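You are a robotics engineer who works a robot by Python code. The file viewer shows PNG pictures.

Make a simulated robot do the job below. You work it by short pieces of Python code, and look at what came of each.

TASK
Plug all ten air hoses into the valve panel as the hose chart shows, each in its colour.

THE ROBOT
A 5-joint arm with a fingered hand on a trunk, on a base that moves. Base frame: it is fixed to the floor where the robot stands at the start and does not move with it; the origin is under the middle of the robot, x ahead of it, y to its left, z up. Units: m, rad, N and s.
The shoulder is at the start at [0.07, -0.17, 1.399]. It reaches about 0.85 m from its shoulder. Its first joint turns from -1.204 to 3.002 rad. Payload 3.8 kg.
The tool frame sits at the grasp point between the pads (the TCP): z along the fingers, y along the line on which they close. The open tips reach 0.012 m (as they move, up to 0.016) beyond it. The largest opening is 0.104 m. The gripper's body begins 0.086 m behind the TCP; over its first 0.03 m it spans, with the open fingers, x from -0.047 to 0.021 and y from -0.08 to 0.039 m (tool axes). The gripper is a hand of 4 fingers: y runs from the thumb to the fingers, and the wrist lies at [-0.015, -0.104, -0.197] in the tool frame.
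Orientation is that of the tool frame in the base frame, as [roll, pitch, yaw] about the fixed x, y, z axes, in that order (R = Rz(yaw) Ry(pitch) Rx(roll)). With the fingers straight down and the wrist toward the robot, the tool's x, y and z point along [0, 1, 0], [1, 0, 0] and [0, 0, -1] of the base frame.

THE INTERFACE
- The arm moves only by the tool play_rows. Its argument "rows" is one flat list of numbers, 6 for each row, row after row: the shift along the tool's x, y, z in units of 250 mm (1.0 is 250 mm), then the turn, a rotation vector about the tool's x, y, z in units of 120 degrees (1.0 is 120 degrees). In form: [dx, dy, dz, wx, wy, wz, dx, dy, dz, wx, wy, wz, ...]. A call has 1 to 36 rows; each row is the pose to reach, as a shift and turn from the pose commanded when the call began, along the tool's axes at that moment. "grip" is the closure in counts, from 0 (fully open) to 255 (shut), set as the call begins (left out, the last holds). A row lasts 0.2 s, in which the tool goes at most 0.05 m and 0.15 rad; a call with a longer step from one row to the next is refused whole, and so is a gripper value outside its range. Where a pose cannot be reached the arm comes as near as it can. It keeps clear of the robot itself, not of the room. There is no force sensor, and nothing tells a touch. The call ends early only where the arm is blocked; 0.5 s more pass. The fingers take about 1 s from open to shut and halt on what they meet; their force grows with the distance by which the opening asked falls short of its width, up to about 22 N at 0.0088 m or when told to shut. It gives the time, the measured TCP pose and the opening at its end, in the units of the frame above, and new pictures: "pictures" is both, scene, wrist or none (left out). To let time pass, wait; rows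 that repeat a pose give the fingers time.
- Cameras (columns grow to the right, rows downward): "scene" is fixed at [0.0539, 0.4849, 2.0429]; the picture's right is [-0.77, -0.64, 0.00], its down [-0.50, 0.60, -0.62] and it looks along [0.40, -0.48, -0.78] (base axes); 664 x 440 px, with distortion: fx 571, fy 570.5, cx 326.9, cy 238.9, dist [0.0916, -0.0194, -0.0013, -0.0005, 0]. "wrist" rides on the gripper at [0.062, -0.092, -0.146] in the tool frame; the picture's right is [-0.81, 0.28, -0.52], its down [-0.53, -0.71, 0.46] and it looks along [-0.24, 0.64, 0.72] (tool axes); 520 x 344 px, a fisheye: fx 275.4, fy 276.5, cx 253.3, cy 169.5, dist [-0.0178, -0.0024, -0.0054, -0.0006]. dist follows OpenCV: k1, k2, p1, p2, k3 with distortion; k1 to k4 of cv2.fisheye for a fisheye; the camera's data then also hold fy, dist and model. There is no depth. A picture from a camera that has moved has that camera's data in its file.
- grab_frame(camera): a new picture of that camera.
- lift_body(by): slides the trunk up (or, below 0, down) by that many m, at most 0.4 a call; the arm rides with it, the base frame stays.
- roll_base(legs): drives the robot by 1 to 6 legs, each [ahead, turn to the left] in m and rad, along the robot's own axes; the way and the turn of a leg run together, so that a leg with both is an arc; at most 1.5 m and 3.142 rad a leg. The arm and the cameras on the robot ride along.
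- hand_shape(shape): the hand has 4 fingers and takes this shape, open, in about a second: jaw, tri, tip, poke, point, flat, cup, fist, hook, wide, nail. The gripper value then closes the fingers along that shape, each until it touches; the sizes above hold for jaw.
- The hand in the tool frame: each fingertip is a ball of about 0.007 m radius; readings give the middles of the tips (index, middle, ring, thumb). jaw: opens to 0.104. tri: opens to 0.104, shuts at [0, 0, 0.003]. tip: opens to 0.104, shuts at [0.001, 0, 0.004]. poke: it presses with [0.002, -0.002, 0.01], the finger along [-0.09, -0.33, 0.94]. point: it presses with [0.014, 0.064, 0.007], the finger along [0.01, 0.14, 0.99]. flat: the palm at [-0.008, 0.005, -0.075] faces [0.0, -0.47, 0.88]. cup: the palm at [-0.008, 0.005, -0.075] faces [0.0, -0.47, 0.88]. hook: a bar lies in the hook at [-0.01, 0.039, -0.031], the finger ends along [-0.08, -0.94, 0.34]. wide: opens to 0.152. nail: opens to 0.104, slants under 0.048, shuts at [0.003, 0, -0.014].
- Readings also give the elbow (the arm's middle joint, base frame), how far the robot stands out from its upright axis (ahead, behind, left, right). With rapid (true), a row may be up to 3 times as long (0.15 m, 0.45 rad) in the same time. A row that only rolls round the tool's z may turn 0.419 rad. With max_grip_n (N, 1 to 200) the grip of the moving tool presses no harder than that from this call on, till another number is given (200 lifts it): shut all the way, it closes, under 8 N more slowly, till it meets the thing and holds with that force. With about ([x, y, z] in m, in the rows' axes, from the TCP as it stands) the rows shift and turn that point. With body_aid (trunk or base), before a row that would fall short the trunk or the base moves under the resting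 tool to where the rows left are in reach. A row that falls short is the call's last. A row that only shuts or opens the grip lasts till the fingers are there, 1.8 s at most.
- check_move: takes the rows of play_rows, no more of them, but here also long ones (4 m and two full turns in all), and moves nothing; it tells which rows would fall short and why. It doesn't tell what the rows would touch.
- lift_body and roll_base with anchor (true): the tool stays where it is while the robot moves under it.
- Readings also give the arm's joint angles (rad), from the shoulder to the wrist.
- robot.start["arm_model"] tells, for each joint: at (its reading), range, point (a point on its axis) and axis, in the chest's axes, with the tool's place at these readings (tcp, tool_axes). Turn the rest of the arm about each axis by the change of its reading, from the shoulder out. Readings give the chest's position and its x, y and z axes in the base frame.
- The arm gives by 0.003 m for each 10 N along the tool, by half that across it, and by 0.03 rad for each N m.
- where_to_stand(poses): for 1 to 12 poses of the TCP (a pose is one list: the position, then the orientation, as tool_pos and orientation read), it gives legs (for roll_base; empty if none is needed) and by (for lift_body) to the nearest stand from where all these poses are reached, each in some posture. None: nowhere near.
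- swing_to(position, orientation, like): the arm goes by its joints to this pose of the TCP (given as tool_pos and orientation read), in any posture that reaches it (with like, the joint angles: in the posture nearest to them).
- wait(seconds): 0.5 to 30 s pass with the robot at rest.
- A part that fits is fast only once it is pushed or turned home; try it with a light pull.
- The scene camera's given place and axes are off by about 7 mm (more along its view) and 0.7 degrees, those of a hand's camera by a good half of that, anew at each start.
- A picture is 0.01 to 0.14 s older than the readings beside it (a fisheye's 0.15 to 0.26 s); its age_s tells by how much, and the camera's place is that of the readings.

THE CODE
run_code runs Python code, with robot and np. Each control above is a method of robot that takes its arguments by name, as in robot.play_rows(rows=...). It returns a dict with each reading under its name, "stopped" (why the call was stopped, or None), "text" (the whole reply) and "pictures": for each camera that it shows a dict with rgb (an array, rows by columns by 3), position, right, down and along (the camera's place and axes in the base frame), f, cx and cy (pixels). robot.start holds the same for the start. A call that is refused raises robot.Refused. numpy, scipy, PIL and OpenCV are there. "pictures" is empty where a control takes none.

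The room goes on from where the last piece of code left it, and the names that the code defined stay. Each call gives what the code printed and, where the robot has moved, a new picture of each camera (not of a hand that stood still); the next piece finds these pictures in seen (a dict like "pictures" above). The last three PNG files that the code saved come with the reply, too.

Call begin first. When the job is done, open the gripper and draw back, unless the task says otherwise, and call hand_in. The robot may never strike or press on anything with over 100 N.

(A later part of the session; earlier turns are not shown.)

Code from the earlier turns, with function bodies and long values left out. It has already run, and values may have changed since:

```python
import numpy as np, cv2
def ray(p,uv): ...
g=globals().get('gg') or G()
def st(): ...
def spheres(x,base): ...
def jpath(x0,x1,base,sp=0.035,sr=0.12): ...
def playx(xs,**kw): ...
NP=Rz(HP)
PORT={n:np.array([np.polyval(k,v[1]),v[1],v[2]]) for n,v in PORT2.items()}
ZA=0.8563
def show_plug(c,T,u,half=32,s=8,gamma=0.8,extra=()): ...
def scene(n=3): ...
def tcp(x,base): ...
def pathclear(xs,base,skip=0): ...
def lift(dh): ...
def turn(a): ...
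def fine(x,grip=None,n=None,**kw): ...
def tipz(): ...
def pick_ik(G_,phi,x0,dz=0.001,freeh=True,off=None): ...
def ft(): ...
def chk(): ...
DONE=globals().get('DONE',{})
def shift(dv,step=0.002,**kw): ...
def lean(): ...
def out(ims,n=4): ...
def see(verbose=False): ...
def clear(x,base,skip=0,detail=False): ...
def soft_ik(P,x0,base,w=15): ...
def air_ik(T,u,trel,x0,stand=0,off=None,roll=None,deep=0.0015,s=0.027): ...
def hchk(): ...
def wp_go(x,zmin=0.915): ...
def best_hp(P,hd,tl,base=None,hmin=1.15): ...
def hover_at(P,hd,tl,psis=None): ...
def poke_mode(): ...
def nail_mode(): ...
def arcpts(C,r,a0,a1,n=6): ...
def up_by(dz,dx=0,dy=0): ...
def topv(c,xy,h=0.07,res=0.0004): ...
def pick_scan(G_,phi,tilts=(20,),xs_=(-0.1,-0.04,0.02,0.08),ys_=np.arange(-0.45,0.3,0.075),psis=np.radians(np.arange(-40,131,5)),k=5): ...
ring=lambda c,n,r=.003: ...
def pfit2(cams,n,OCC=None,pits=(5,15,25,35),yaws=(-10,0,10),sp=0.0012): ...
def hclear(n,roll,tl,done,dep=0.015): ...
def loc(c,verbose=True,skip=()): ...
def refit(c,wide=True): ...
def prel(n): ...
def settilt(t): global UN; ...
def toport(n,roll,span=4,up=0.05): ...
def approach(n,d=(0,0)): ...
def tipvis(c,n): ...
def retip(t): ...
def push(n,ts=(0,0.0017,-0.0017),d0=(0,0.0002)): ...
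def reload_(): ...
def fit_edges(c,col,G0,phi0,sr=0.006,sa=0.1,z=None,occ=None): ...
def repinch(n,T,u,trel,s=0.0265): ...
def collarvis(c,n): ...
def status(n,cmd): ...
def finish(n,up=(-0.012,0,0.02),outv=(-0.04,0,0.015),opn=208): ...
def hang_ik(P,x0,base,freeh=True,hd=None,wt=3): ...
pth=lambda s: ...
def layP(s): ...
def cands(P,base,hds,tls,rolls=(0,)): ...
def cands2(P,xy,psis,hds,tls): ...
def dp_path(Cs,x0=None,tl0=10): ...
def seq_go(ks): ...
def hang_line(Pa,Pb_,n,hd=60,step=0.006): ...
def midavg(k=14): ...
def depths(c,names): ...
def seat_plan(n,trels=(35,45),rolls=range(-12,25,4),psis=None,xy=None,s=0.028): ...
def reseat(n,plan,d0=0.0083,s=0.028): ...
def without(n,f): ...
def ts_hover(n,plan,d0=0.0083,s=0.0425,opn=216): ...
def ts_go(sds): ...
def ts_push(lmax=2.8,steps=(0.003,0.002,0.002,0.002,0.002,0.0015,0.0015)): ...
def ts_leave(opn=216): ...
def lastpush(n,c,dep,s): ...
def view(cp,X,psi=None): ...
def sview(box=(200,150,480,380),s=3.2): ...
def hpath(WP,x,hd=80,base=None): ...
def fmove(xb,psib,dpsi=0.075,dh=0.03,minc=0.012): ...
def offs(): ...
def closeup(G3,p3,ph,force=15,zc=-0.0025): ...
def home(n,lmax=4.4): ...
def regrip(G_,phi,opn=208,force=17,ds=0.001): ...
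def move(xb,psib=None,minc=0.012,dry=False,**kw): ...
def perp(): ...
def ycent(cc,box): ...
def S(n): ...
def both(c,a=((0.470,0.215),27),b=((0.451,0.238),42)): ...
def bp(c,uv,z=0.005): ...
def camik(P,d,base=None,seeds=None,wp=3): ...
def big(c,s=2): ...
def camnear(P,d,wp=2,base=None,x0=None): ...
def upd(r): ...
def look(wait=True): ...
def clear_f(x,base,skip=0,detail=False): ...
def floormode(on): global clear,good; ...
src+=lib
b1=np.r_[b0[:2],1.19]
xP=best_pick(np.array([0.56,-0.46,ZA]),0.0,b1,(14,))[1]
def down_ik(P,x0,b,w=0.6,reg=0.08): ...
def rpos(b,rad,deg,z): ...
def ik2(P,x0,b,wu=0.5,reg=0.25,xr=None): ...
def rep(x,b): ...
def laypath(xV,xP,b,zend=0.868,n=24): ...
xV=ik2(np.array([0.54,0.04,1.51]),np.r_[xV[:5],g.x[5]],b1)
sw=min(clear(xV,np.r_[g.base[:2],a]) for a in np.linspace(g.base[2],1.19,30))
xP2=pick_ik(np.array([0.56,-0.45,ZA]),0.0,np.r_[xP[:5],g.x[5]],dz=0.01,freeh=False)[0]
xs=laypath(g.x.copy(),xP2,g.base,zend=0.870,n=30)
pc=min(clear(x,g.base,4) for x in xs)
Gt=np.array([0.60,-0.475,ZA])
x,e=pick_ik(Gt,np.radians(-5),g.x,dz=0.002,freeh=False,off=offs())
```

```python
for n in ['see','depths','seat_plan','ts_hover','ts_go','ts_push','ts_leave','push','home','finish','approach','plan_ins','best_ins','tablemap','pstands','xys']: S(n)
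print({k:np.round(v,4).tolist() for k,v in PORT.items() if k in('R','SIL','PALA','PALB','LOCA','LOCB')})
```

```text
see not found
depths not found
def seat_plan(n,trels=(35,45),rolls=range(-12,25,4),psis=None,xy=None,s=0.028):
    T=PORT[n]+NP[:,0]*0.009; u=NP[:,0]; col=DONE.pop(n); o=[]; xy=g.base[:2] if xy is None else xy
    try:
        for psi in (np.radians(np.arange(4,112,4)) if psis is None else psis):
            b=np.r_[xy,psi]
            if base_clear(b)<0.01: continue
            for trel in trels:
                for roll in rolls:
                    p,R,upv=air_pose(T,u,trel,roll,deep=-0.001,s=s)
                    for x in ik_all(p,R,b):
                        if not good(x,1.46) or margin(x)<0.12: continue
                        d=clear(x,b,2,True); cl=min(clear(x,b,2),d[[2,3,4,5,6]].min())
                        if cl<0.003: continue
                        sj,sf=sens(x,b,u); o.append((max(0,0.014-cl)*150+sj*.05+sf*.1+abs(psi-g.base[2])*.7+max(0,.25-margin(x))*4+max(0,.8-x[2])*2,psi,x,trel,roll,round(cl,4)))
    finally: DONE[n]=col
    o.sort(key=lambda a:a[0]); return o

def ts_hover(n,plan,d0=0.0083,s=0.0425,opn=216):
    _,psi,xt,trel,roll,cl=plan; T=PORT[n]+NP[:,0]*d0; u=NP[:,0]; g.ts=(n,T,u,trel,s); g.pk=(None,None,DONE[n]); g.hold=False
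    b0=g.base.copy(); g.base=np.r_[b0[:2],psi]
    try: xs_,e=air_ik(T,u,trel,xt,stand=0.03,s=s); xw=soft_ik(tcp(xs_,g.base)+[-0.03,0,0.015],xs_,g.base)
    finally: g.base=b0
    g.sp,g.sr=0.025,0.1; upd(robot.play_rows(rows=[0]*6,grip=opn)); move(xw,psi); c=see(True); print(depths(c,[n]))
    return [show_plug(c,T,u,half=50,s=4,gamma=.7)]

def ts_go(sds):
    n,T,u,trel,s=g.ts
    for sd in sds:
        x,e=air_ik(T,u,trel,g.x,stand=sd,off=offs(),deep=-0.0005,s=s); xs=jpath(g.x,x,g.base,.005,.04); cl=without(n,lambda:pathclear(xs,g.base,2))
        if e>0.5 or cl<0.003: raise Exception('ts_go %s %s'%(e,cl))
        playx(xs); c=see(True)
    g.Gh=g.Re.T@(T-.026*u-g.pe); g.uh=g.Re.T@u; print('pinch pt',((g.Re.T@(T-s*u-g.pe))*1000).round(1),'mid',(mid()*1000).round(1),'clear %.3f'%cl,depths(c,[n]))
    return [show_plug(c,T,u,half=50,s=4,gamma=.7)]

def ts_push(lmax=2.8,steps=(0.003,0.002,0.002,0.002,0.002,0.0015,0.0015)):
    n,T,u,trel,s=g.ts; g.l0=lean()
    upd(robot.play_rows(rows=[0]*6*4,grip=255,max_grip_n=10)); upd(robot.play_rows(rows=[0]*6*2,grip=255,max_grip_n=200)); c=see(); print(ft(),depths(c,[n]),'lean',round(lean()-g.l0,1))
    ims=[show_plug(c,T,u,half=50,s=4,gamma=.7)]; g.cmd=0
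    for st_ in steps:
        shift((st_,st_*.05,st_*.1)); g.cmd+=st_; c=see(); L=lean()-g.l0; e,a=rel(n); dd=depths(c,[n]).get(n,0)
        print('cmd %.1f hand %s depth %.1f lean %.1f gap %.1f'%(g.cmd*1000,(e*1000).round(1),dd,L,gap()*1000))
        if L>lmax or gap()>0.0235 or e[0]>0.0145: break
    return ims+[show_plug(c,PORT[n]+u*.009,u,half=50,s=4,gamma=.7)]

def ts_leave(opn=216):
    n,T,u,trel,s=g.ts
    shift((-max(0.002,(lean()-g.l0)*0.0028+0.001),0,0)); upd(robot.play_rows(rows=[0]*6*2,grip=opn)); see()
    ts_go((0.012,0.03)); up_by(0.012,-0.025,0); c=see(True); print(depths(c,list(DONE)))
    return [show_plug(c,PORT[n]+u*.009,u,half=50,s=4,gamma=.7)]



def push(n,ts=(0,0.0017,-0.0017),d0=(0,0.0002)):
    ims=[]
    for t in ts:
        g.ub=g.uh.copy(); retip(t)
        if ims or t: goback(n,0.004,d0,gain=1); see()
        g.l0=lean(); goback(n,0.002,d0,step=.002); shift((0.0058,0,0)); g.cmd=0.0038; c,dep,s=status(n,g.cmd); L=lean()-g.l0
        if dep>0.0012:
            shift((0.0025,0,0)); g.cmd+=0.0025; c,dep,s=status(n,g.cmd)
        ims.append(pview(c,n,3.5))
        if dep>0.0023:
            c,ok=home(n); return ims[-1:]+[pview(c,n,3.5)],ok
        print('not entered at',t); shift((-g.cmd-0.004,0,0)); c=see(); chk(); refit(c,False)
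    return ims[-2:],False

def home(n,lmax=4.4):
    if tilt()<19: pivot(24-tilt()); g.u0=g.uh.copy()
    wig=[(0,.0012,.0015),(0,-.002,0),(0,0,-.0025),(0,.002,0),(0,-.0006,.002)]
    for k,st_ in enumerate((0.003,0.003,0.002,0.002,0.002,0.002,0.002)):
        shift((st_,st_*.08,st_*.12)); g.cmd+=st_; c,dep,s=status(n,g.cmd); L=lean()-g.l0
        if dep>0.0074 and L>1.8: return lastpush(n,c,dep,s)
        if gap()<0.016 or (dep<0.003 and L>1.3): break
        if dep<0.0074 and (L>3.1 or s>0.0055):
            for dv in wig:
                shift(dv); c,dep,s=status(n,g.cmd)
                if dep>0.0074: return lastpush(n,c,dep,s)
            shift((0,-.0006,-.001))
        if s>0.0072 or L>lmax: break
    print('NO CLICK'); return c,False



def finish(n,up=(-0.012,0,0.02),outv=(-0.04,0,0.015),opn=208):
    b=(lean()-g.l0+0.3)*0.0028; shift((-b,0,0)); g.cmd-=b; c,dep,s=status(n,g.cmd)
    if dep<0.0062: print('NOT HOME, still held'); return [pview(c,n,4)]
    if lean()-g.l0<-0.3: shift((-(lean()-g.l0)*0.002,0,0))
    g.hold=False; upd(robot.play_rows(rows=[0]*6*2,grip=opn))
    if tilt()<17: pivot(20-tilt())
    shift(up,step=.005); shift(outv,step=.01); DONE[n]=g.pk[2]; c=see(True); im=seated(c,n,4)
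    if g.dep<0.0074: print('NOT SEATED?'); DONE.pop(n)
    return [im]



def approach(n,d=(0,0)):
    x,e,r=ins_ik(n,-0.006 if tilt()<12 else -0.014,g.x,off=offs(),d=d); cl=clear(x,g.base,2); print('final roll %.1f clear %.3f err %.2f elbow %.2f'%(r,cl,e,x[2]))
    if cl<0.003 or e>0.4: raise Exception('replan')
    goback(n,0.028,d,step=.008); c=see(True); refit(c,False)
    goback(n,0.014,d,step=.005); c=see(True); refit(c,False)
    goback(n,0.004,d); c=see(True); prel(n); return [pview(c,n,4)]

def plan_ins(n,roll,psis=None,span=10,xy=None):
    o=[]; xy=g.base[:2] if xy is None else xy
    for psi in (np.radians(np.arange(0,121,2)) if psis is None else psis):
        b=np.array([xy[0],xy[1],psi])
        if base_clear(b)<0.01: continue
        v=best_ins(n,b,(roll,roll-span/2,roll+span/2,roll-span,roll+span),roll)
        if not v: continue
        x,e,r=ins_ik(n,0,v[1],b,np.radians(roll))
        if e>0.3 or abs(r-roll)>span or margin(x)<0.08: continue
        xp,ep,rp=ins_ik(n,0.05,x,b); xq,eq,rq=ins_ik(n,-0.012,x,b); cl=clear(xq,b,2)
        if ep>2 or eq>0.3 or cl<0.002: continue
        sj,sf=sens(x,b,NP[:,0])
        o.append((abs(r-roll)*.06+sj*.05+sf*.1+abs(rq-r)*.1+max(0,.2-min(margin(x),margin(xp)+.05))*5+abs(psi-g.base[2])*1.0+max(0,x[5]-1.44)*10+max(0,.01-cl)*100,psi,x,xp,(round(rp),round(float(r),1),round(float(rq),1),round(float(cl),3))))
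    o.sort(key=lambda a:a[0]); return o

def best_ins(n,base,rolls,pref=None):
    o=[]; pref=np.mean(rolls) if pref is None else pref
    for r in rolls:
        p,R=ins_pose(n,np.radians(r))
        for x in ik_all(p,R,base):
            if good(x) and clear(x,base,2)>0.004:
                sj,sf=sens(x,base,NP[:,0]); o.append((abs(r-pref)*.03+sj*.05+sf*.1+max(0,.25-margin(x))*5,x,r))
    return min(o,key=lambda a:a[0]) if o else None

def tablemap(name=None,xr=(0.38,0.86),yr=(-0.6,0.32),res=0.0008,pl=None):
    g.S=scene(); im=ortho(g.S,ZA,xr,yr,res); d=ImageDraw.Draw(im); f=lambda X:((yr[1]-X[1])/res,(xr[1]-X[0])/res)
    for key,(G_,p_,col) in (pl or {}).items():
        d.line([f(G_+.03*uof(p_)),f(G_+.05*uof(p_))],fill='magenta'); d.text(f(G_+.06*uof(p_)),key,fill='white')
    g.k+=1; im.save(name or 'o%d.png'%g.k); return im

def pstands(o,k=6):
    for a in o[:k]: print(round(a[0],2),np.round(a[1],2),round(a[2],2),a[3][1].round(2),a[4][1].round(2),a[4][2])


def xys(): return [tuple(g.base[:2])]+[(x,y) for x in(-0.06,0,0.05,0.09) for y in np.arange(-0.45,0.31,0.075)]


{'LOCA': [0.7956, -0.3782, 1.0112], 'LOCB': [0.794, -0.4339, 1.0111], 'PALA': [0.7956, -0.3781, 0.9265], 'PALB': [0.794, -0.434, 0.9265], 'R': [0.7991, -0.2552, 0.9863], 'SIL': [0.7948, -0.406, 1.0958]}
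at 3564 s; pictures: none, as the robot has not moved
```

```python
PL={}
for xy in (tuple(g.base[:2]),(0.0,-0.42)):
    for m in ('LOCA','LOCB','PALA','PALB'):
        o=seat_plan(m,trels=(25,35,45),rolls=range(-24,25,4),s=0.0425,xy=np.array(xy),psis=np.radians(np.arange(24,100,4)))
        if xy[1]<-0.5: PL[m]=o
        print(np.round(xy,2),m,[(round(float(a[0]),1),round(float(a[1]),2),a[3],a[4],float(a[5])) for a in o[:3]],o[0][2].round(2) if o else '')
```

```text
[-0.   -0.54] LOCA [(0.9, 1.26, 25, 4, 0.0162), (0.9, 1.33, 35, 4, 0.0139), (0.9, 1.4, 35, -4, 0.022)] [ 0.52  0.82  0.92 -1.77  2.48  1.38]
[-0.   -0.54] LOCB [(0.7, 1.19, 35, 8, 0.016), (0.7, 1.12, 35, 12, 0.0185), (0.7, 1.05, 35, 16, 0.0204)] [ 0.29  0.78  1.07 -1.61  2.7   1.43]
[-0.   -0.54] PALA [(0.9, 1.33, 35, 4, 0.0139), (0.9, 1.4, 35, -4, 0.0194), (1.0, 1.4, 35, 0, 0.0184)] [ 0.33  0.83  0.93 -1.63  2.72  1.34]
[-0.   -0.54] PALB [(0.7, 1.19, 35, 8, 0.016), (0.7, 1.12, 35, 12, 0.0185), (0.7, 1.05, 35, 16, 0.0196)] [ 0.3   0.78  1.07 -1.61  2.7   1.34]
[ 0.   -0.42] LOCA [(0.7, 1.19, 35, -4, 0.023), (0.7, 1.19, 35, 0, 0.0201), (0.8, 1.12, 35, 4, 0.0155)] [ 0.16  0.89  1.18 -1.74  2.64  1.4 ]
[ 0.   -0.42] LOCB [(0.8, 0.98, 35, 4, 0.0143), (0.8, 1.05, 35, 4, 0.0141), (0.8, 0.98, 45, 8, 0.0153)] [ 0.25  0.83  1.36 -1.76  2.53  1.36]
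[ 0.   -0.42] PALA [(0.7, 1.19, 35, -4, 0.0192), (0.7, 1.19, 35, 0, 0.0181), (0.8, 1.12, 35, 4, 0.0155)] [ 0.16  0.89  1.18 -1.74  2.64  1.32]
[ 0.   -0.42] PALB [(0.8, 1.05, 35, 0, 0.0144), (0.8, 0.98, 35, 4, 0.0143), (0.8, 1.05, 35, 4, 0.0139)] [ 0.16  0.86  1.27 -1.69  2.6   1.32]
at 3564 s; pictures: none, as the robot has not moved
```

```python
g.sp,g.sr=0.035,0.12; up_by(0.10,-0.02,0)
ims=ts_hover('LOCB',PL['LOCB'][0]); c=see(True); print(depths(c,['LOCA','LOCB','PALA','PALB'])); out(ims+[big(c,1.6)])
```

```text
move latlat clear 0.039 box [ 0.55 -0.47  1.03] [ 0.73 -0.43  1.06]
loc 1 [-0.7 -0.1 -0.4] {'LOCB': np.float64(8.6)}
loc 1 [-0.8 -0.1 -0.5] {'LOCA': np.float64(8.8), 'LOCB': np.float64(8.6), 'PALA': np.float64(8.8), 'PALB': np.float64(8.6)}
at 3573 s; pictures: scene, wrist, o255.png
```

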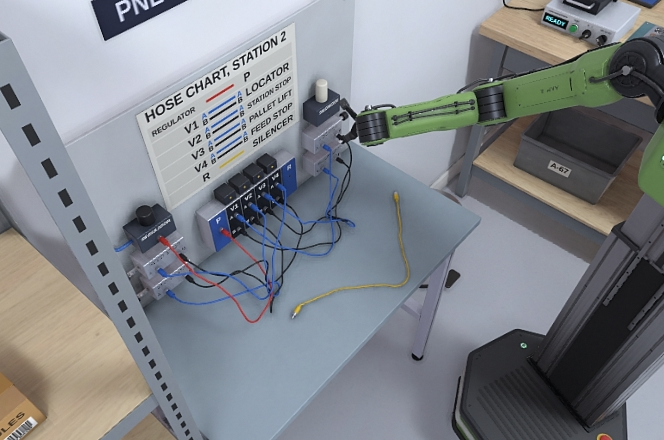

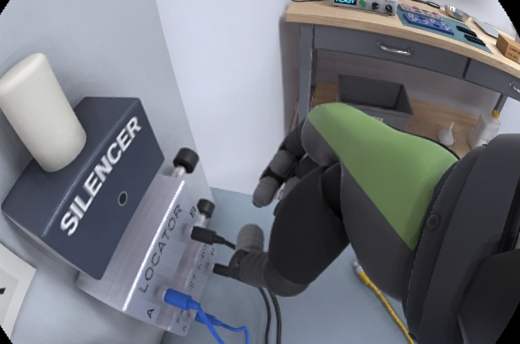

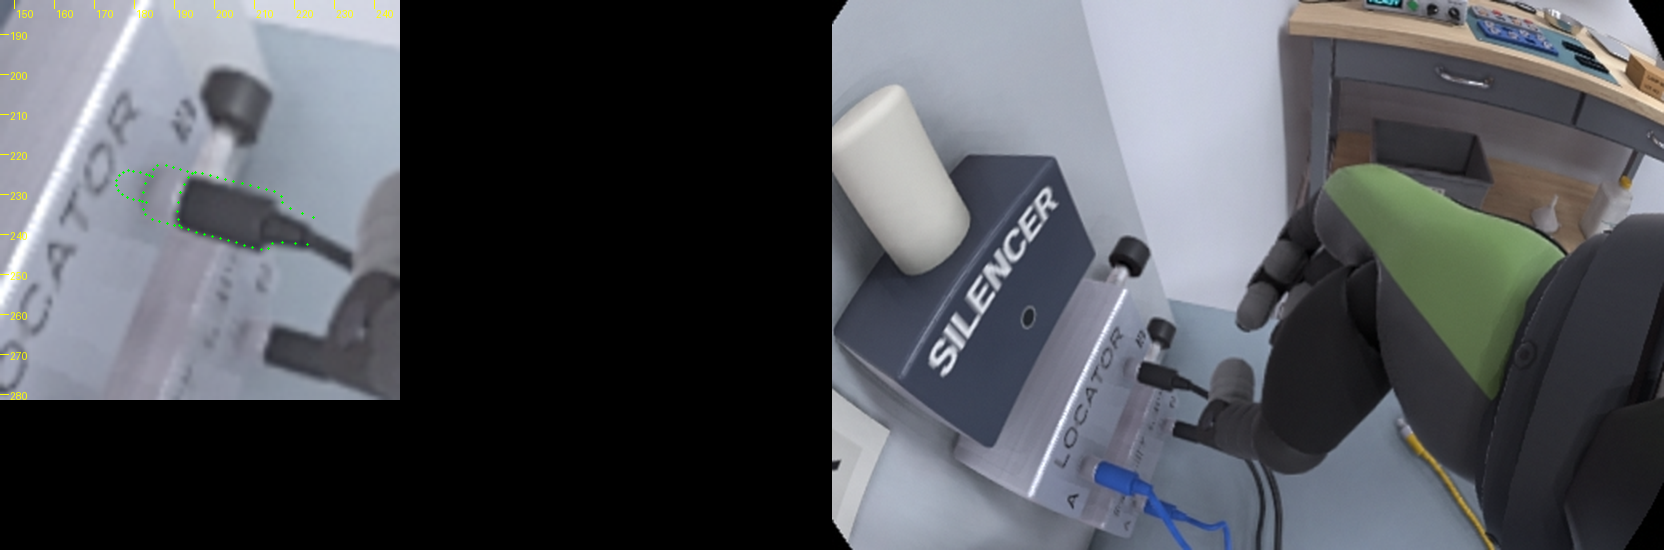

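```python
ims=ts_go((0.026,0.012)); out(ims+[big(g.c,1.4)])
```

```text
loc 1 [-0.5 -0.3 -0.1] loc 1 [-0.9 -0.4 -0.2] pinch pt [-4.5 -0.2 -3.9] mid [  2.8  -0.4 -14.7] clear 0.025 {'LOCB': np.float64(8.6)}
at 3577 s; pictures: scene, wrist, o256.png
```

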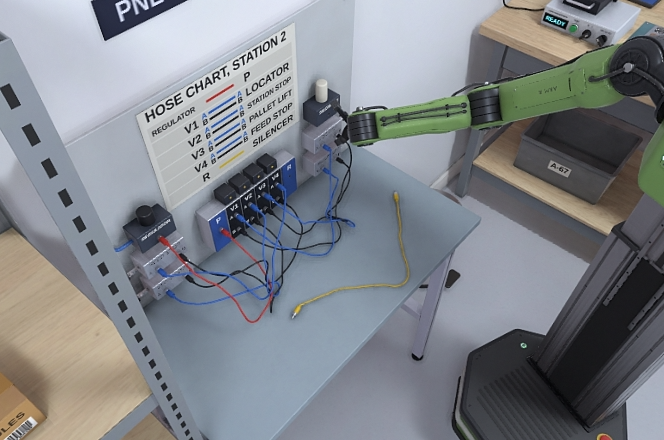

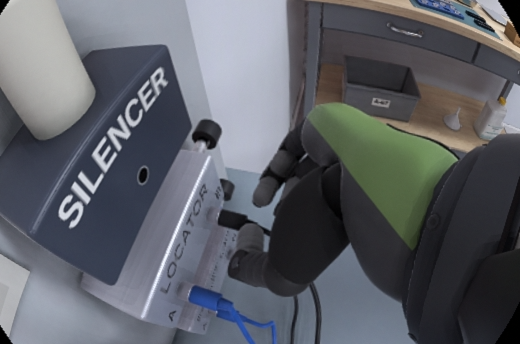

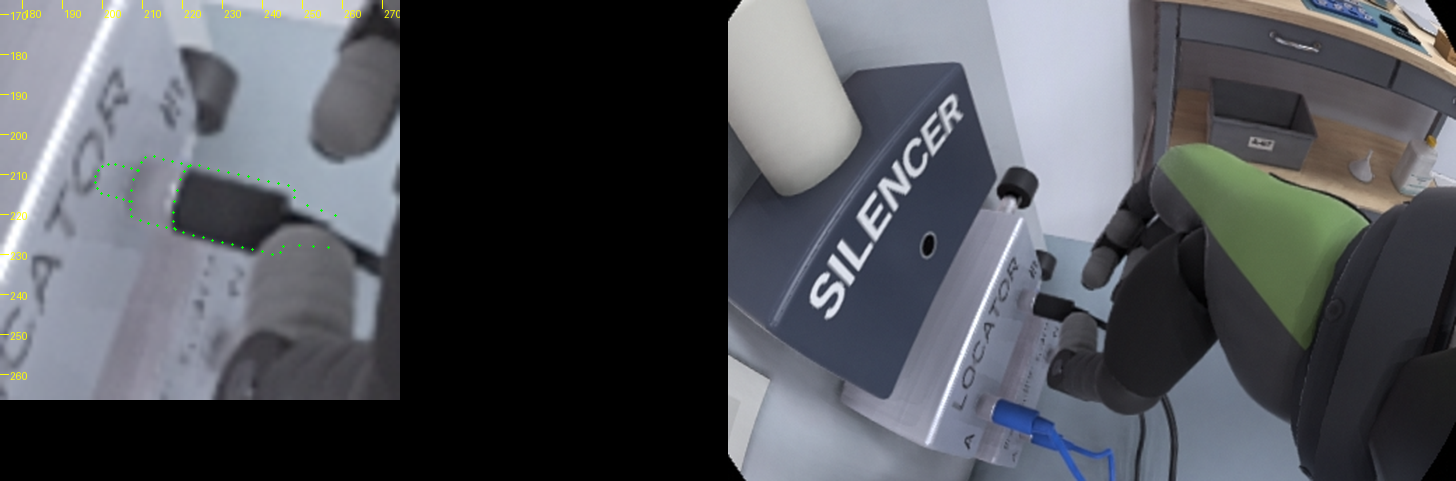

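```python
ims=ts_go((0.0,)); ims+=ts_push(lmax=2.5); ims+=ts_leave(); out(ims)
```

```text
loc 1 [-0.4  0.1 -0.4] pinch pt [  1.9  -0.8 -14.4] mid [  2.8  -0.4 -14.7] clear 0.017 {'LOCB': np.float64(8.7)}
idx [  4.3   7.2 -13.7] th [  2.9  -9.8 -15.5] gap 17.2 {'LOCB': np.float64(8.5)} lean 0.6
cmd 3.0 hand [ 7.9  0.8 -0.3] depth 8.7 lean 1.4 gap 14.7
cmd 5.0 hand [ 8.   0.8 -0.1] depth 8.8 lean 2.0 gap 15.5
cmd 7.0 hand [8.  0.8 0.1] depth 8.7 lean 2.7 gap 16.5
loc 1 [-0.4  0.4 -0.7] loc 1 [-0.5  0.6 -0.7] pinch pt [-14.6  -0.8  10.8] mid [  2.8   0.4 -14.9] clear 0.029 {'LOCB': np.float64(9.2)}
loc 1 [-1.  -0.5 -0.3] {'LOCA': np.float64(8.7), 'PALA': np.float64(8.7), 'PALB': np.float64(8.6), 'LOCB': np.float64(9.0)}
at 3594 s; pictures: scene, wrist, o257.png
```

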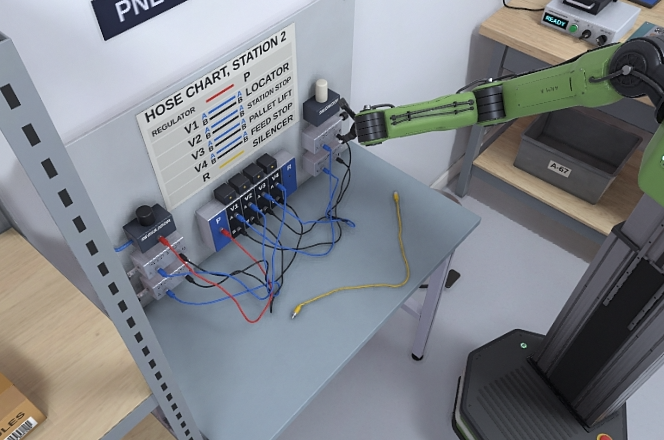

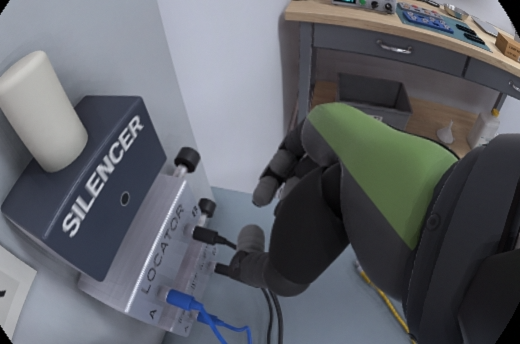

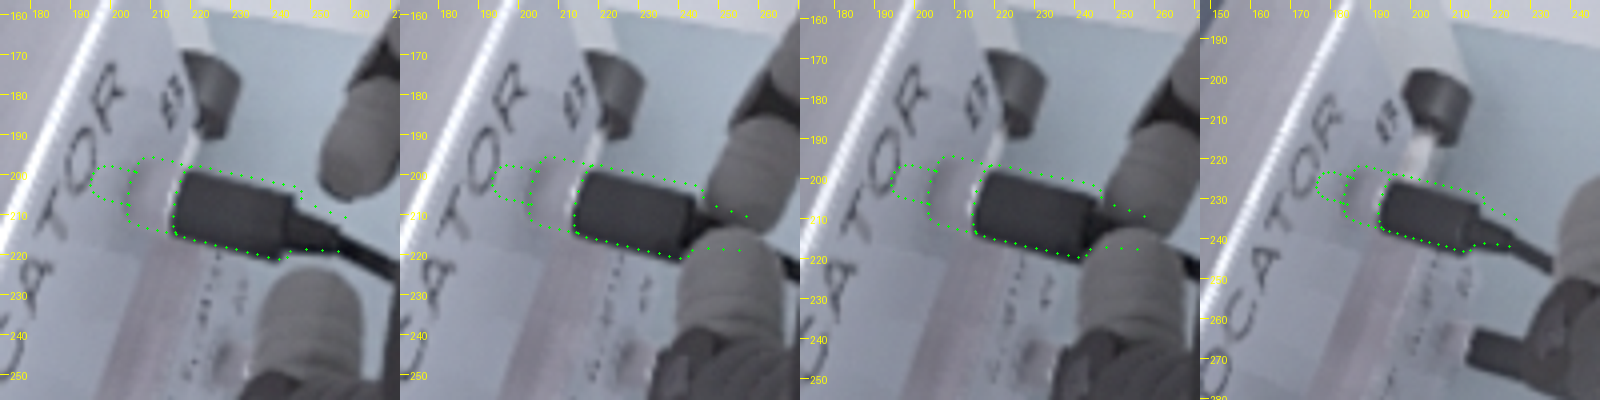

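```python
m='LOCA'; PL[m]=seat_plan(m,trels=(25,35,45),rolls=range(-24,25,4),s=0.0425,psis=np.radians(np.arange(40,100,2))); print([(round(float(a[0]),1),round(float(a[1]),2),a[3],a[4],float(a[5])) for a in PL[m][:3]])
ims=ts_hover(m,PL[m][0]); ims+=ts_go((0.026,0.012)); out(ims+[big(g.c,1.4)])
```

```text
[(0.9, 1.29, 35, 8, 0.0141), (0.9, 1.33, 35, 4, 0.0171), (0.9, 1.29, 35, 4, 0.0158)]
move tal clear 0.040 box [ 0.72 -0.4   1.05] [ 0.73 -0.36  1.06]
loc 1 [-0.2  0.  -0.2] {'LOCA': np.float64(8.7)}
loc 1 [-0.5 -0.1 -0.1] loc 1 [-0.4 -0.1 -0.2] pinch pt [-5.6 -1.7 -4.4] mid [  2.8   0.4 -14.9] clear 0.022 {'LOCA': np.float64(8.6)}
at 3601 s; pictures: scene, wrist
```

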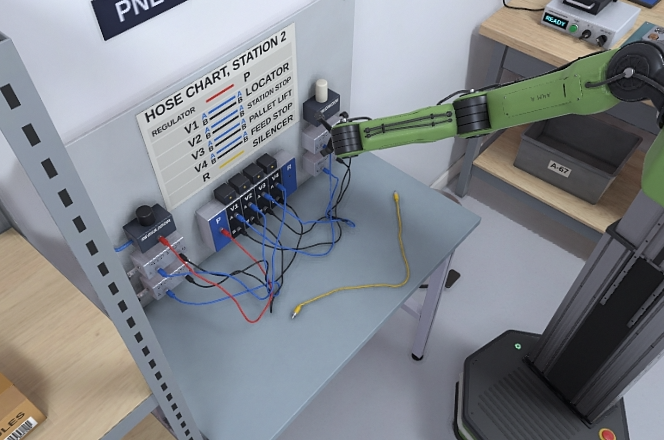

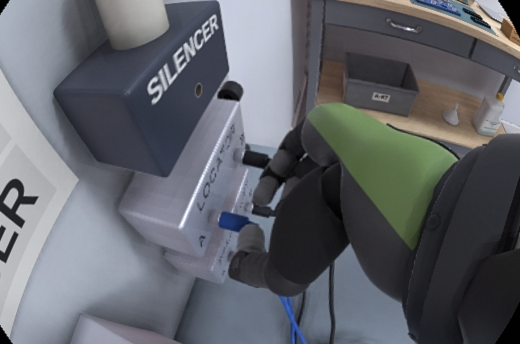

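```python
ims=ts_go((0.0,)); ims+=ts_push(lmax=2.5); ims+=ts_leave(); out(ims)
```

```text
loc 1 [-0.5  0.2 -0.9] pinch pt [  2.5  -0.2 -13.9] mid [  2.8   0.4 -14.9] clear 0.014 {'LOCA': np.float64(8.6)}
idx [  3.9   5.3 -12.9] th [  2.   -9.3 -16.2] gap 15.1 {'LOCA': np.float64(9.1)} lean 0.4
cmd 3.0 hand [8.4 0.  0. ] depth 9.5 lean 1.2 gap 14.0
cmd 5.0 hand [ 8.8 -0.   0.3] depth 9.6 lean 2.0 gap 14.0
cmd 7.0 hand [8.3 0.4 0.8] depth 9.4 lean 2.5 gap 14.0
cmd 9.0 hand [8.2 0.9 1. ] depth 8.6 lean 3.0 gap 14.0
loc 1 [-0.5  0.1 -0.5] loc 1 [-0.1  0.2 -0.3] pinch pt [-15.2  -1.2  10.4] mid [  3.2  -0.2 -15. ] clear 0.027 {'LOCA': np.float64(9.3)}
loc 1 [-0.3  0.5 -1.6] {'PALA': np.float64(8.6), 'PALB': np.float64(8.4), 'LOCB': np.float64(9.0), 'LOCA': np.float64(9.3)}
at 3618 s; pictures: scene, wrist, o259.png
```

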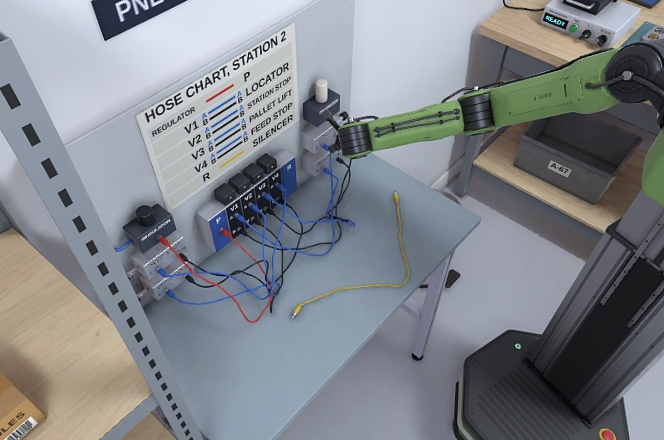

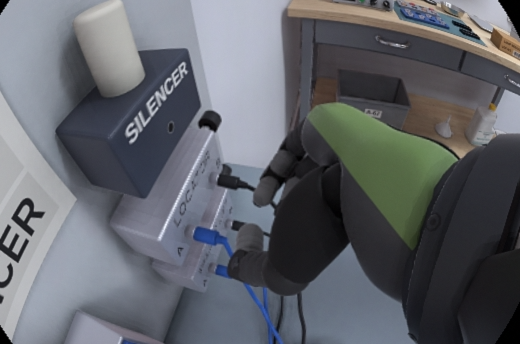

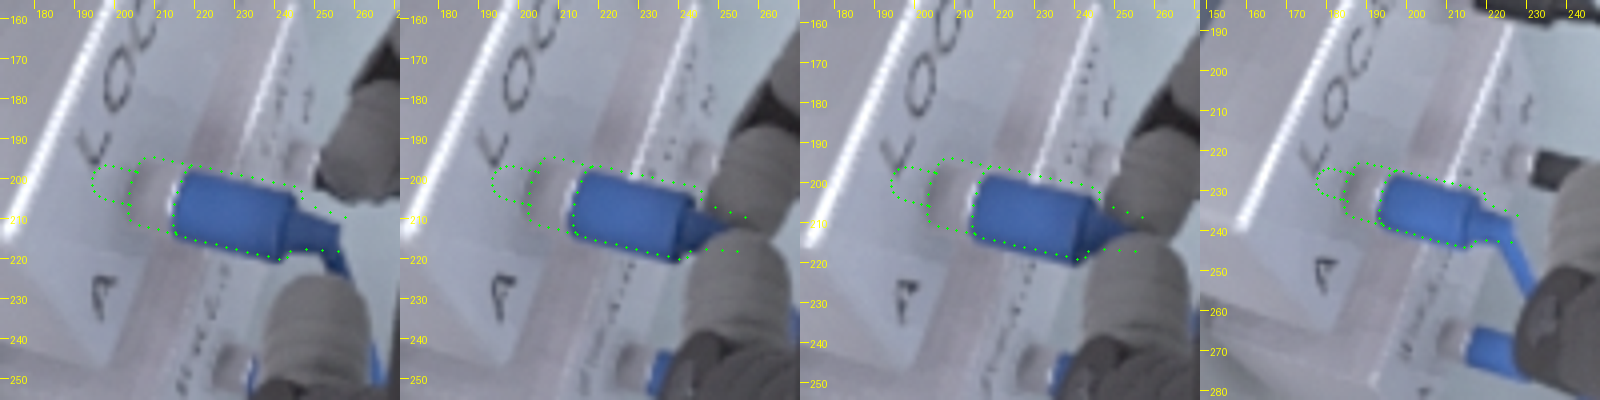

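```python
S('hose3'); S('hpath')
g.sp,g.sr=0.03,0.1; up_by(0.0,-0.07,-0.11); cW=look(); cS=scene()
out([big(cW,2),sview((290,110,390,250),5)])
```

```text
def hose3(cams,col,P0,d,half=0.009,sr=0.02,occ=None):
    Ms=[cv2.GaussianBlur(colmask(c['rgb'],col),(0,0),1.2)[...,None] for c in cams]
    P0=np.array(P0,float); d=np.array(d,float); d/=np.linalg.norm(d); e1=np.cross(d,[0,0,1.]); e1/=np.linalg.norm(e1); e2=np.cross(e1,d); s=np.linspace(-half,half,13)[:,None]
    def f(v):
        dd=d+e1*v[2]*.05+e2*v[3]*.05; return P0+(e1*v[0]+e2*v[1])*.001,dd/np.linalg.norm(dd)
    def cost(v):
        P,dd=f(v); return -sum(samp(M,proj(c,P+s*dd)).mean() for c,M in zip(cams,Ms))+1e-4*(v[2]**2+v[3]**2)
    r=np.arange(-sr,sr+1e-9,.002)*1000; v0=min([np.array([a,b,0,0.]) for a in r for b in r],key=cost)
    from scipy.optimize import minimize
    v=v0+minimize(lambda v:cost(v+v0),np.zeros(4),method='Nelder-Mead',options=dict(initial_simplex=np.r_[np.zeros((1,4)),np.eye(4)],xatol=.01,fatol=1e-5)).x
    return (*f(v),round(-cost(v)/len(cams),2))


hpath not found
at 3620 s; pictures: scene, wrist
```

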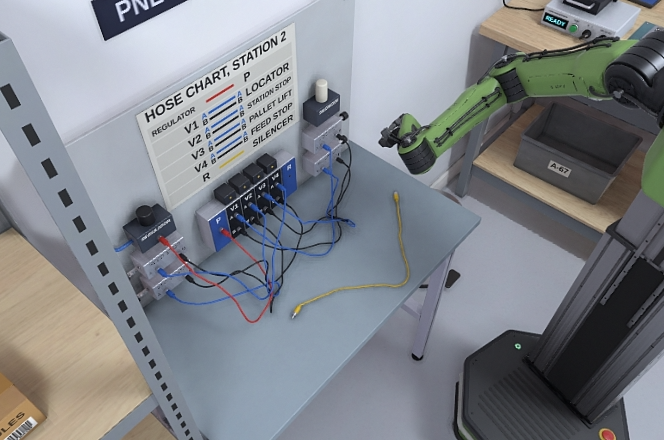

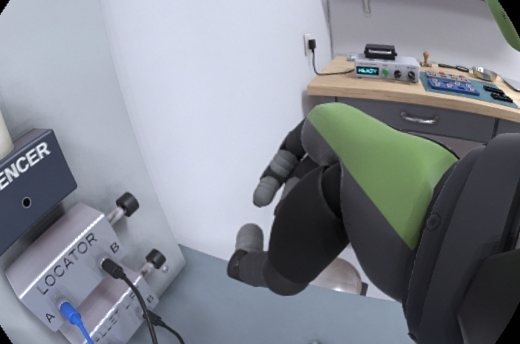

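```python
hover_at(np.array([0.62,-0.47,0.95]),25,25); cW=look(); cS=scene()
big(cW,2.5).save('cur_w.png'); sview((290,110,390,250),6).save('cur_s.png')
```

```text
hover 1.29 [-0.38  0.75  1.52 -1.45  2.76  1.48] [ 0.  -0.2 -2.7  0.3]
move la clear 0.093 box [ 0.62 -0.49  0.95] [ 0.67 -0.47  1.1 ]
at 3624 s; pictures: scene, wrist, cur_w.png, cur_s.png
```

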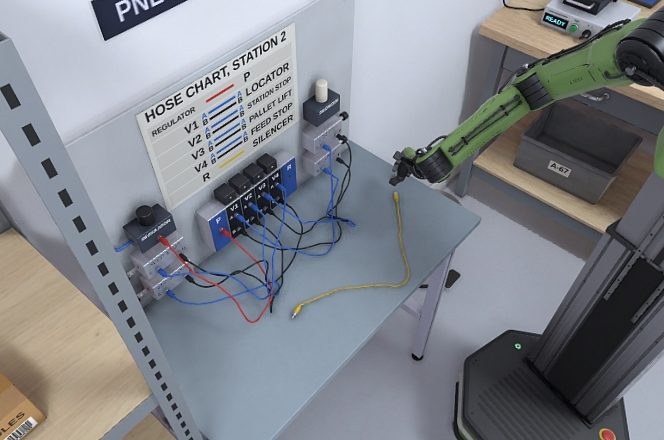

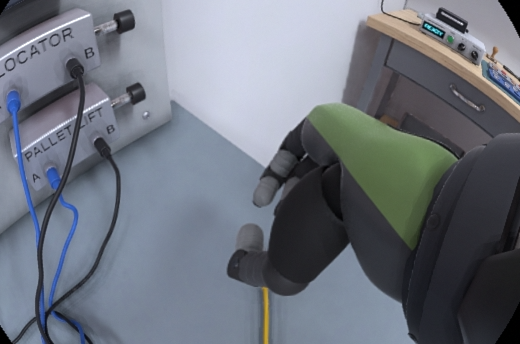

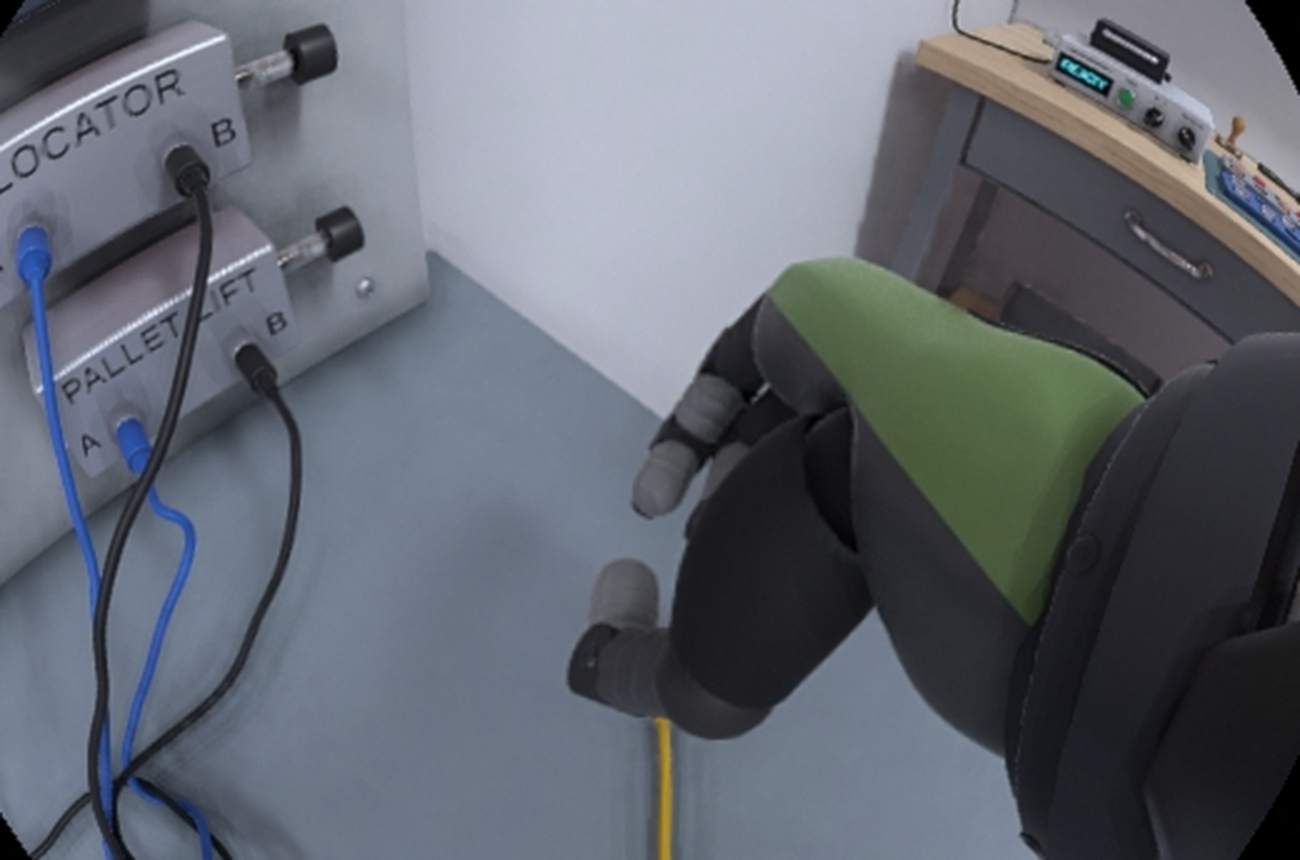

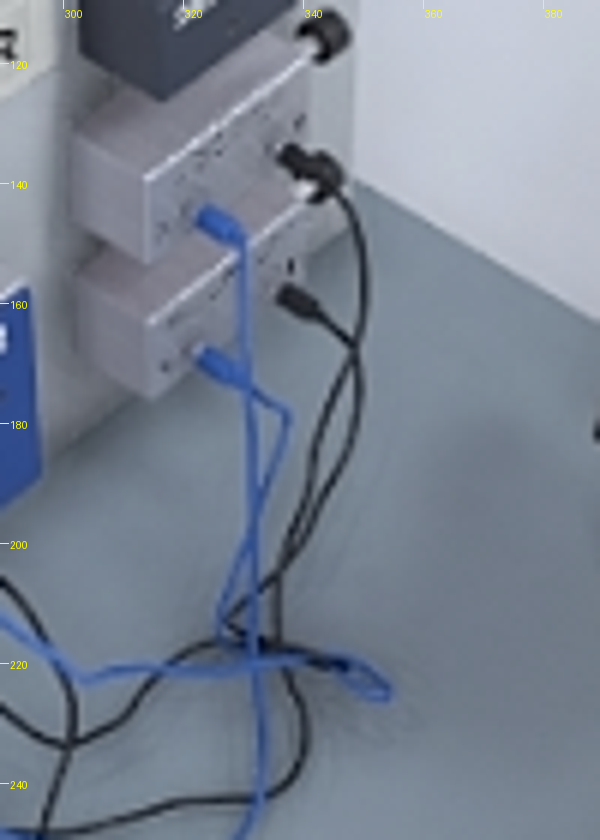

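```python
def dens(pl,n=12): pl=np.array(pl,float); return np.vstack([np.linspace(a,b,n,endpoint=False) for a,b in zip(pl[:-1],pl[1:])]+[pl[-1:]])
def tri_poly(ca,pa,cb,pb):
    ra=ray(ca,np.array(pa,float)); rb=ray(cb,dens(pb)); o=[]
    for r in ra:
        best=None
        for s in rb:
            t=np.linalg.lstsq(np.c_[r,-s],cb['position']-ca['position'],rcond=None)[0]; A=ca['position']+t[0]*r; B=cb['position']+t[1]*s; e=np.linalg.norm(A-B)
            if best is None or e<best[0]: best=(e,A)
        o.append(np.r_[best[1],best[0]])
    return np.array(o)
w=lambda l:[((u+.5)/2.5-.5,(v+.5)/2.5-.5) for u,v in l]; s_=lambda l:[(290+u/6-.5,110+v/6-.5) for u,v in l]
HB=tri_poly(cW,w([(203,210),(204,280),(185,370),(155,465),(118,540),(100,630),(95,740)]),cS,s_([(335,188),(360,230),(364,290),(352,350),(322,430),(305,500),(280,580),(277,660),(303,720)]))
HA=tri_poly(cW,w([(38,300),(48,400),(70,490),(93,570),(104,700)]),cS,s_([(243,240),(245,380),(253,520),(255,660),(262,780)]))
print(HB.round(3)); print(HA.round(3))
def hclear(x,b,H):
    P,rr,_=spheres(x,b); d=np.linalg.norm(P[:,None]-dens(H[:,:3],6)[None],axis=2).min(1)-rr; return round(float(d.min()),3),int(d.argmin())
for m in ('PALB','PALA'):
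    PL[m]=seat_plan(m,trels=(15,25,35,45),rolls=range(-32,33,4),s=0.0425,psis=np.radians(np.arange(30,120,3)))
    o=sorted(PL[m],key=lambda a:a[0]*0.004-min(hclear(a[2],np.r_[g.base[:2],a[1]],H)[0] for H in (HA,HB)))
    for a in o[:4]+PL[m][:1]: b=np.r_[g.base[:2],a[1]]; print(m,round(a[0],1),round(a[1],2),a[3],a[4],a[5],hclear(a[2],b,HA),hclear(a[2],b,HB),a[2].round(2))
    PL[m+'2']=o
```

```text
[[ 0.749 -0.428  1.009  0.001]
 [ 0.731 -0.419  0.999  0.001]
 [ 0.717 -0.403  0.987  0.   ]
 [ 0.707 -0.384  0.976  0.001]
 [ 0.701 -0.364  0.968  0.001]
 [ 0.693 -0.345  0.955  0.001]
 [ 0.684 -0.319  0.932  0.001]]
[[ 0.761 -0.374  1.006  0.002]
 [ 0.751 -0.362  0.982  0.   ]
 [ 0.743 -0.353  0.957  0.001]
 [ 0.732 -0.344  0.934  0.001]
 [ 0.708 -0.319  0.91   0.001]]
PALB 1.1 0.94 45 32 0.0229 (0.042, 6) (-0.001, 7) [ 0.39  0.64  1.4  -1.58  2.82  1.27]
PALB 1.1 0.94 35 32 0.0138 (0.042, 6) (-0.002, 7) [ 0.47  0.51  0.81 -1.11  2.7   1.44]
PALB 1.2 1.26 45 4 0.0153 (0.029, 6) (-0.002, 7) [ 0.12  0.9   1.27 -1.73  2.87  1.3 ]
PALB 0.8 1.15 35 8 0.017 (0.028, 7) (-0.004, 9) [ 0.33  0.8   1.2  -1.74  2.65  1.3 ]
PALB 0.8 1.2 35 4 0.0155 (0.025, 7) (-0.007, 9) [ 0.28  0.83  1.15 -1.73  2.66  1.31]
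PALA 2.0 1.52 25 -12 0.0123 (0.002, 9) (-0.004, 9) [ 0.4   0.95  0.56 -1.68  2.5   1.32]
PALA 2.5 1.57 25 -16 0.0102 (0.003, 9) (-0.003, 9) [ 0.37  0.98  0.51 -1.69  2.48  1.32]
PALA 2.4 1.57 25 -20 0.0103 (0.002, 9) (-0.005, 9) [ 0.32  1.02  0.62 -1.82  2.44  1.28]
PALA 1.9 1.47 25 -12 0.0107 (-0.001, 9) (-0.008, 9) [ 0.38  0.96  0.74 -1.82  2.47  1.29]
PALA 0.8 1.31 35 4 0.0167 (-0.002, 6) (-0.025, 9) [ 0.34  0.85  1.02 -1.72  2.69  1.31]
at 3624 s; pictures: none, as the robot has not moved
```

```python
lib=r'''
def ts_side(n,plan,dy=-0.075,d0=0.0085,s=0.0425,opn=216,sd=0.026):
    _,psi,xt,trel,roll,cl=plan; T=PORT[n]+NP[:,0]*d0; u=NP[:,0]; g.ts=(n,T,u,trel,s); g.pk=(None,None,DONE[n]); g.hold=False
    b0=g.base.copy(); g.base=np.r_[b0[:2],psi]
    try: xs_,e=air_ik(T,u,trel,xt,stand=sd,s=s); xw=soft_ik(tcp(xs_,g.base)+[-0.02,dy,0.003],xs_,g.base)
    finally: g.base=b0
    g.sp,g.sr=0.025,0.1; upd(robot.play_rows(rows=[0]*6,grip=opn)); move(xw,psi); g.xw=g.x.copy(); g.xs_=np.r_[xs_[:5],g.x[5]]; c=see(True)
    x,e=air_ik(T,u,trel,g.xs_,stand=sd,off=offs(),s=s); xs=jpath(g.x,x,g.base,0.01,0.05); cl=pathclear(xs,g.base,2); print('side clear %.3f'%cl,e)
    if cl<0.004 or e>1: raise Exception('side')
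    playx(xs); c=see(True); print(depths(c,[n])); return [show_plug(c,T,u,half=50,s=4,gamma=.7)]
def ts_out(opn=216):
    n,T,u,trel,s=g.ts
    shift((-max(0.002,(lean()-g.l0)*0.0028+0.001),0,0)); upd(robot.play_rows(rows=[0]*6*2,grip=opn)); see()
    ts_go((0.012,0.026)); c=g.c; im=show_plug(c,PORT[n]+u*.009,u,half=50,s=4,gamma=.7)
    playx(jpath(g.x,np.r_[g.xw[:5],g.x[5]],g.base,0.01,0.05)); c=see(True); print(depths(c,list(DONE))); return [im]
'''
open('/workdir/runs/start0/lib56.py','w').write(lib); exec(lib); src+=lib
ims=ts_side('PALB',PL['PALB'][0]); ims+=ts_go((0.012,)); out(ims+[big(g.c,1.4)])
```

```text
move taltal clear 0.036 box [ 0.62 -0.52  0.95] [ 0.74 -0.48  1.04]
loc: no ports
side clear 0.011 2.922620493208598e-08
loc: no ports
{'PALB': np.float64(8.7)}
loc: no ports
pinch pt [-4.2 -1.3 -4.3] mid [  2.9   0.3 -14.8] clear 0.012 {'PALB': np.float64(8.4)}
at 3637 s; pictures: scene, wrist
```

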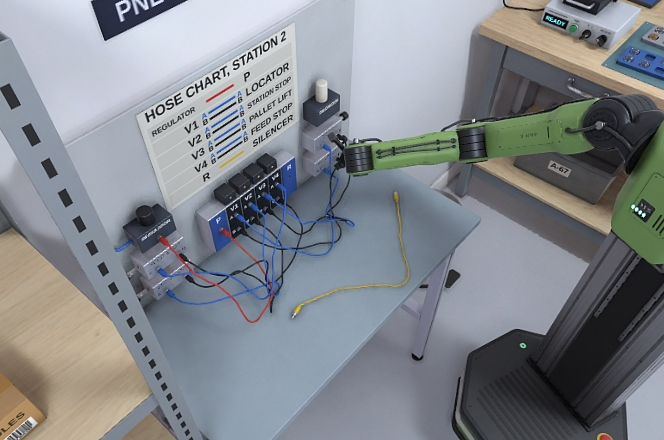

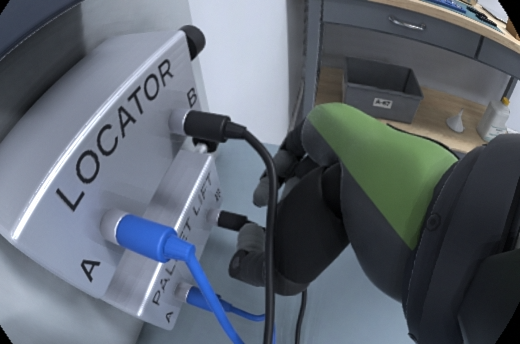

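```python
ims=ts_go((0.0,)); ims+=ts_push(lmax=2.5); ims+=ts_out(); out(ims)
```

```text
loc: no ports
pinch pt [  2.1  -0.3 -14.3] mid [  2.9   0.3 -14.8] clear 0.016 {'PALB': np.float64(8.8)}
idx [  4.2   6.  -12.6] th [  2.2  -9.3 -16.4] gap 15.9 {'PALB': np.float64(8.6)} lean 0.3
cmd 3.0 hand [ 8.2 -1.   0.7] depth 9.3 lean 1.2 gap 15.9
cmd 5.0 hand [ 9.1 -0.9  0.2] depth 9.7 lean 1.8 gap 15.9
cmd 7.0 hand [ 9.2 -1.  -0.6] depth 9.5 lean 2.3 gap 15.9
cmd 9.0 hand [ 9.6 -1.  -0.1] depth 10.3 lean 3.2 gap 15.8
loc: no ports
loc: no ports
pinch pt [-12.3  -0.6   7. ] mid [  3.2  -0.6 -14.4] clear 0.011 {'PALB': np.float64(9.5)}
loc: no ports
{'P': np.float64(9.8), 'V1A': np.float64(12.0), 'FEEDB': np.float64(4.2), 'STAA': np.float64(4.0), 'STAB': np.float64(5.9), 'V2A': np.float64(7.3), 'FEEDA': np.float64(11.9), 'LOCB': np.float64(10.0)}
at 3656 s; pictures: scene, wrist, o262.png
```

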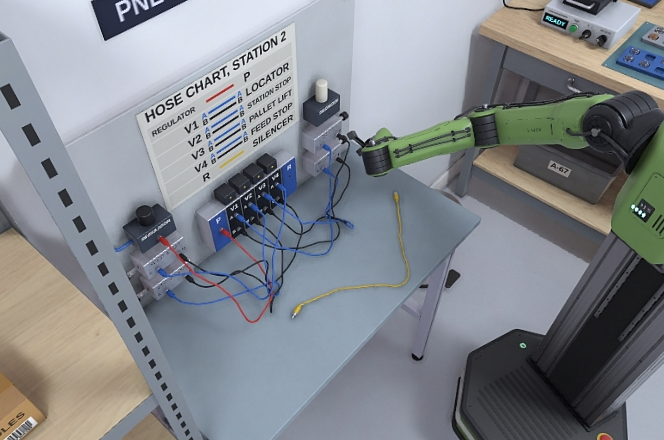

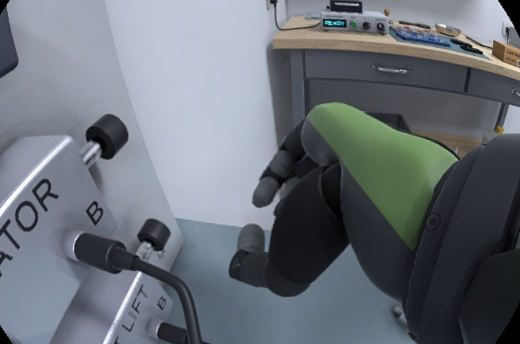

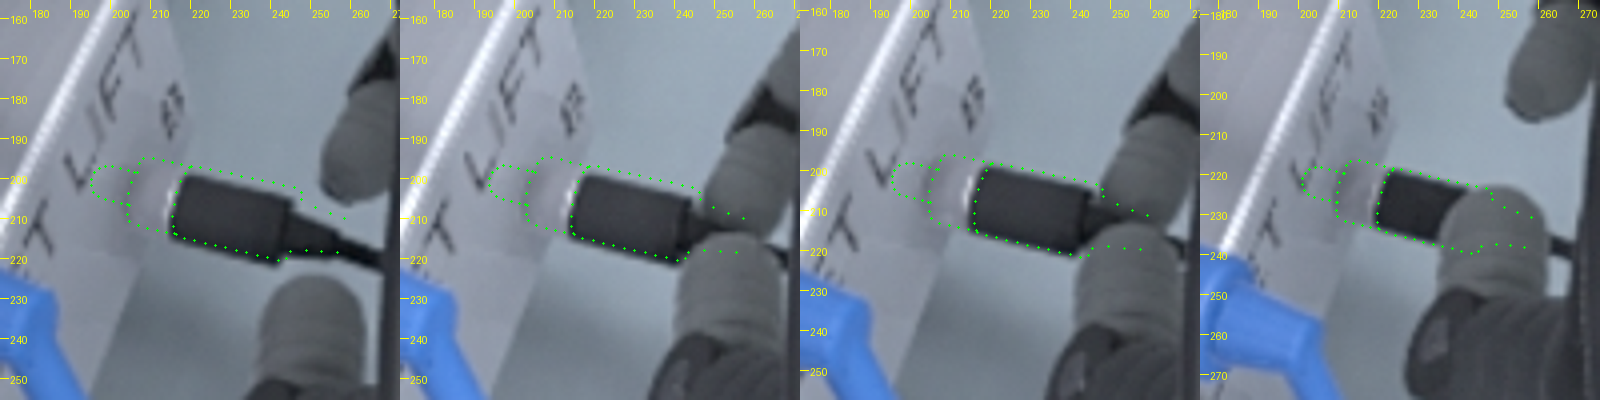

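```python
m='PALA'; PL[m]=seat_plan(m,trels=(25,35),rolls=range(-16,17,4),s=0.0425,psis=np.radians(np.arange(60,100,2)))
for a in PL[m][:4]: b=np.r_[g.base[:2],a[1]]; print(m,round(a[0],1),round(a[1],2),a[3],a[4],a[5],hclear(a[2],b,HA),hclear(a[2],b,HB),a[2].round(2))
o=sorted(PL[m][:12],key=lambda a:a[0]*0.02-hclear(a[2],np.r_[g.base[:2],a[1]],HB)[0]); a=o[0]; print(a[1],a[3:],hclear(a[2],np.r_[g.base[:2],a[1]],HB))
ims=ts_side(m,a,dy=-0.13,sd=0.024); out(ims+[big(g.c,1.6)])
```

```text
PALA 0.9 1.36 35 0 0.0175 (-0.003, 6) (-0.025, 9) [ 0.31  0.87  0.95 -1.71  2.69  1.32]
PALA 0.9 1.29 35 4 0.0148 (-0.004, 6) (-0.026, 9) [ 0.37  0.86  1.09 -1.79  2.65  1.28]
PALA 0.9 1.33 35 4 0.0135 (-0.005, 6) (-0.027, 9) [ 0.33  0.84  0.95 -1.65  2.71  1.33]
PALA 1.0 1.36 35 4 0.0172 (-0.001, 6) (-0.024, 9) [ 0.33  0.83  0.83 -1.56  2.75  1.36]
1.4660765716752369 (35, -8, np.float64(0.0211)) (-0.02, 9)
move atllta clear 0.028 box [ 0.68 -0.6   0.95] [ 0.74 -0.41  0.99]
loc: no ports
side clear 0.005 5.267594971303142e-08
loc: no ports
{'PALA': np.float64(9.2)}
at 3669 s; pictures: scene, wrist, o263.png
```

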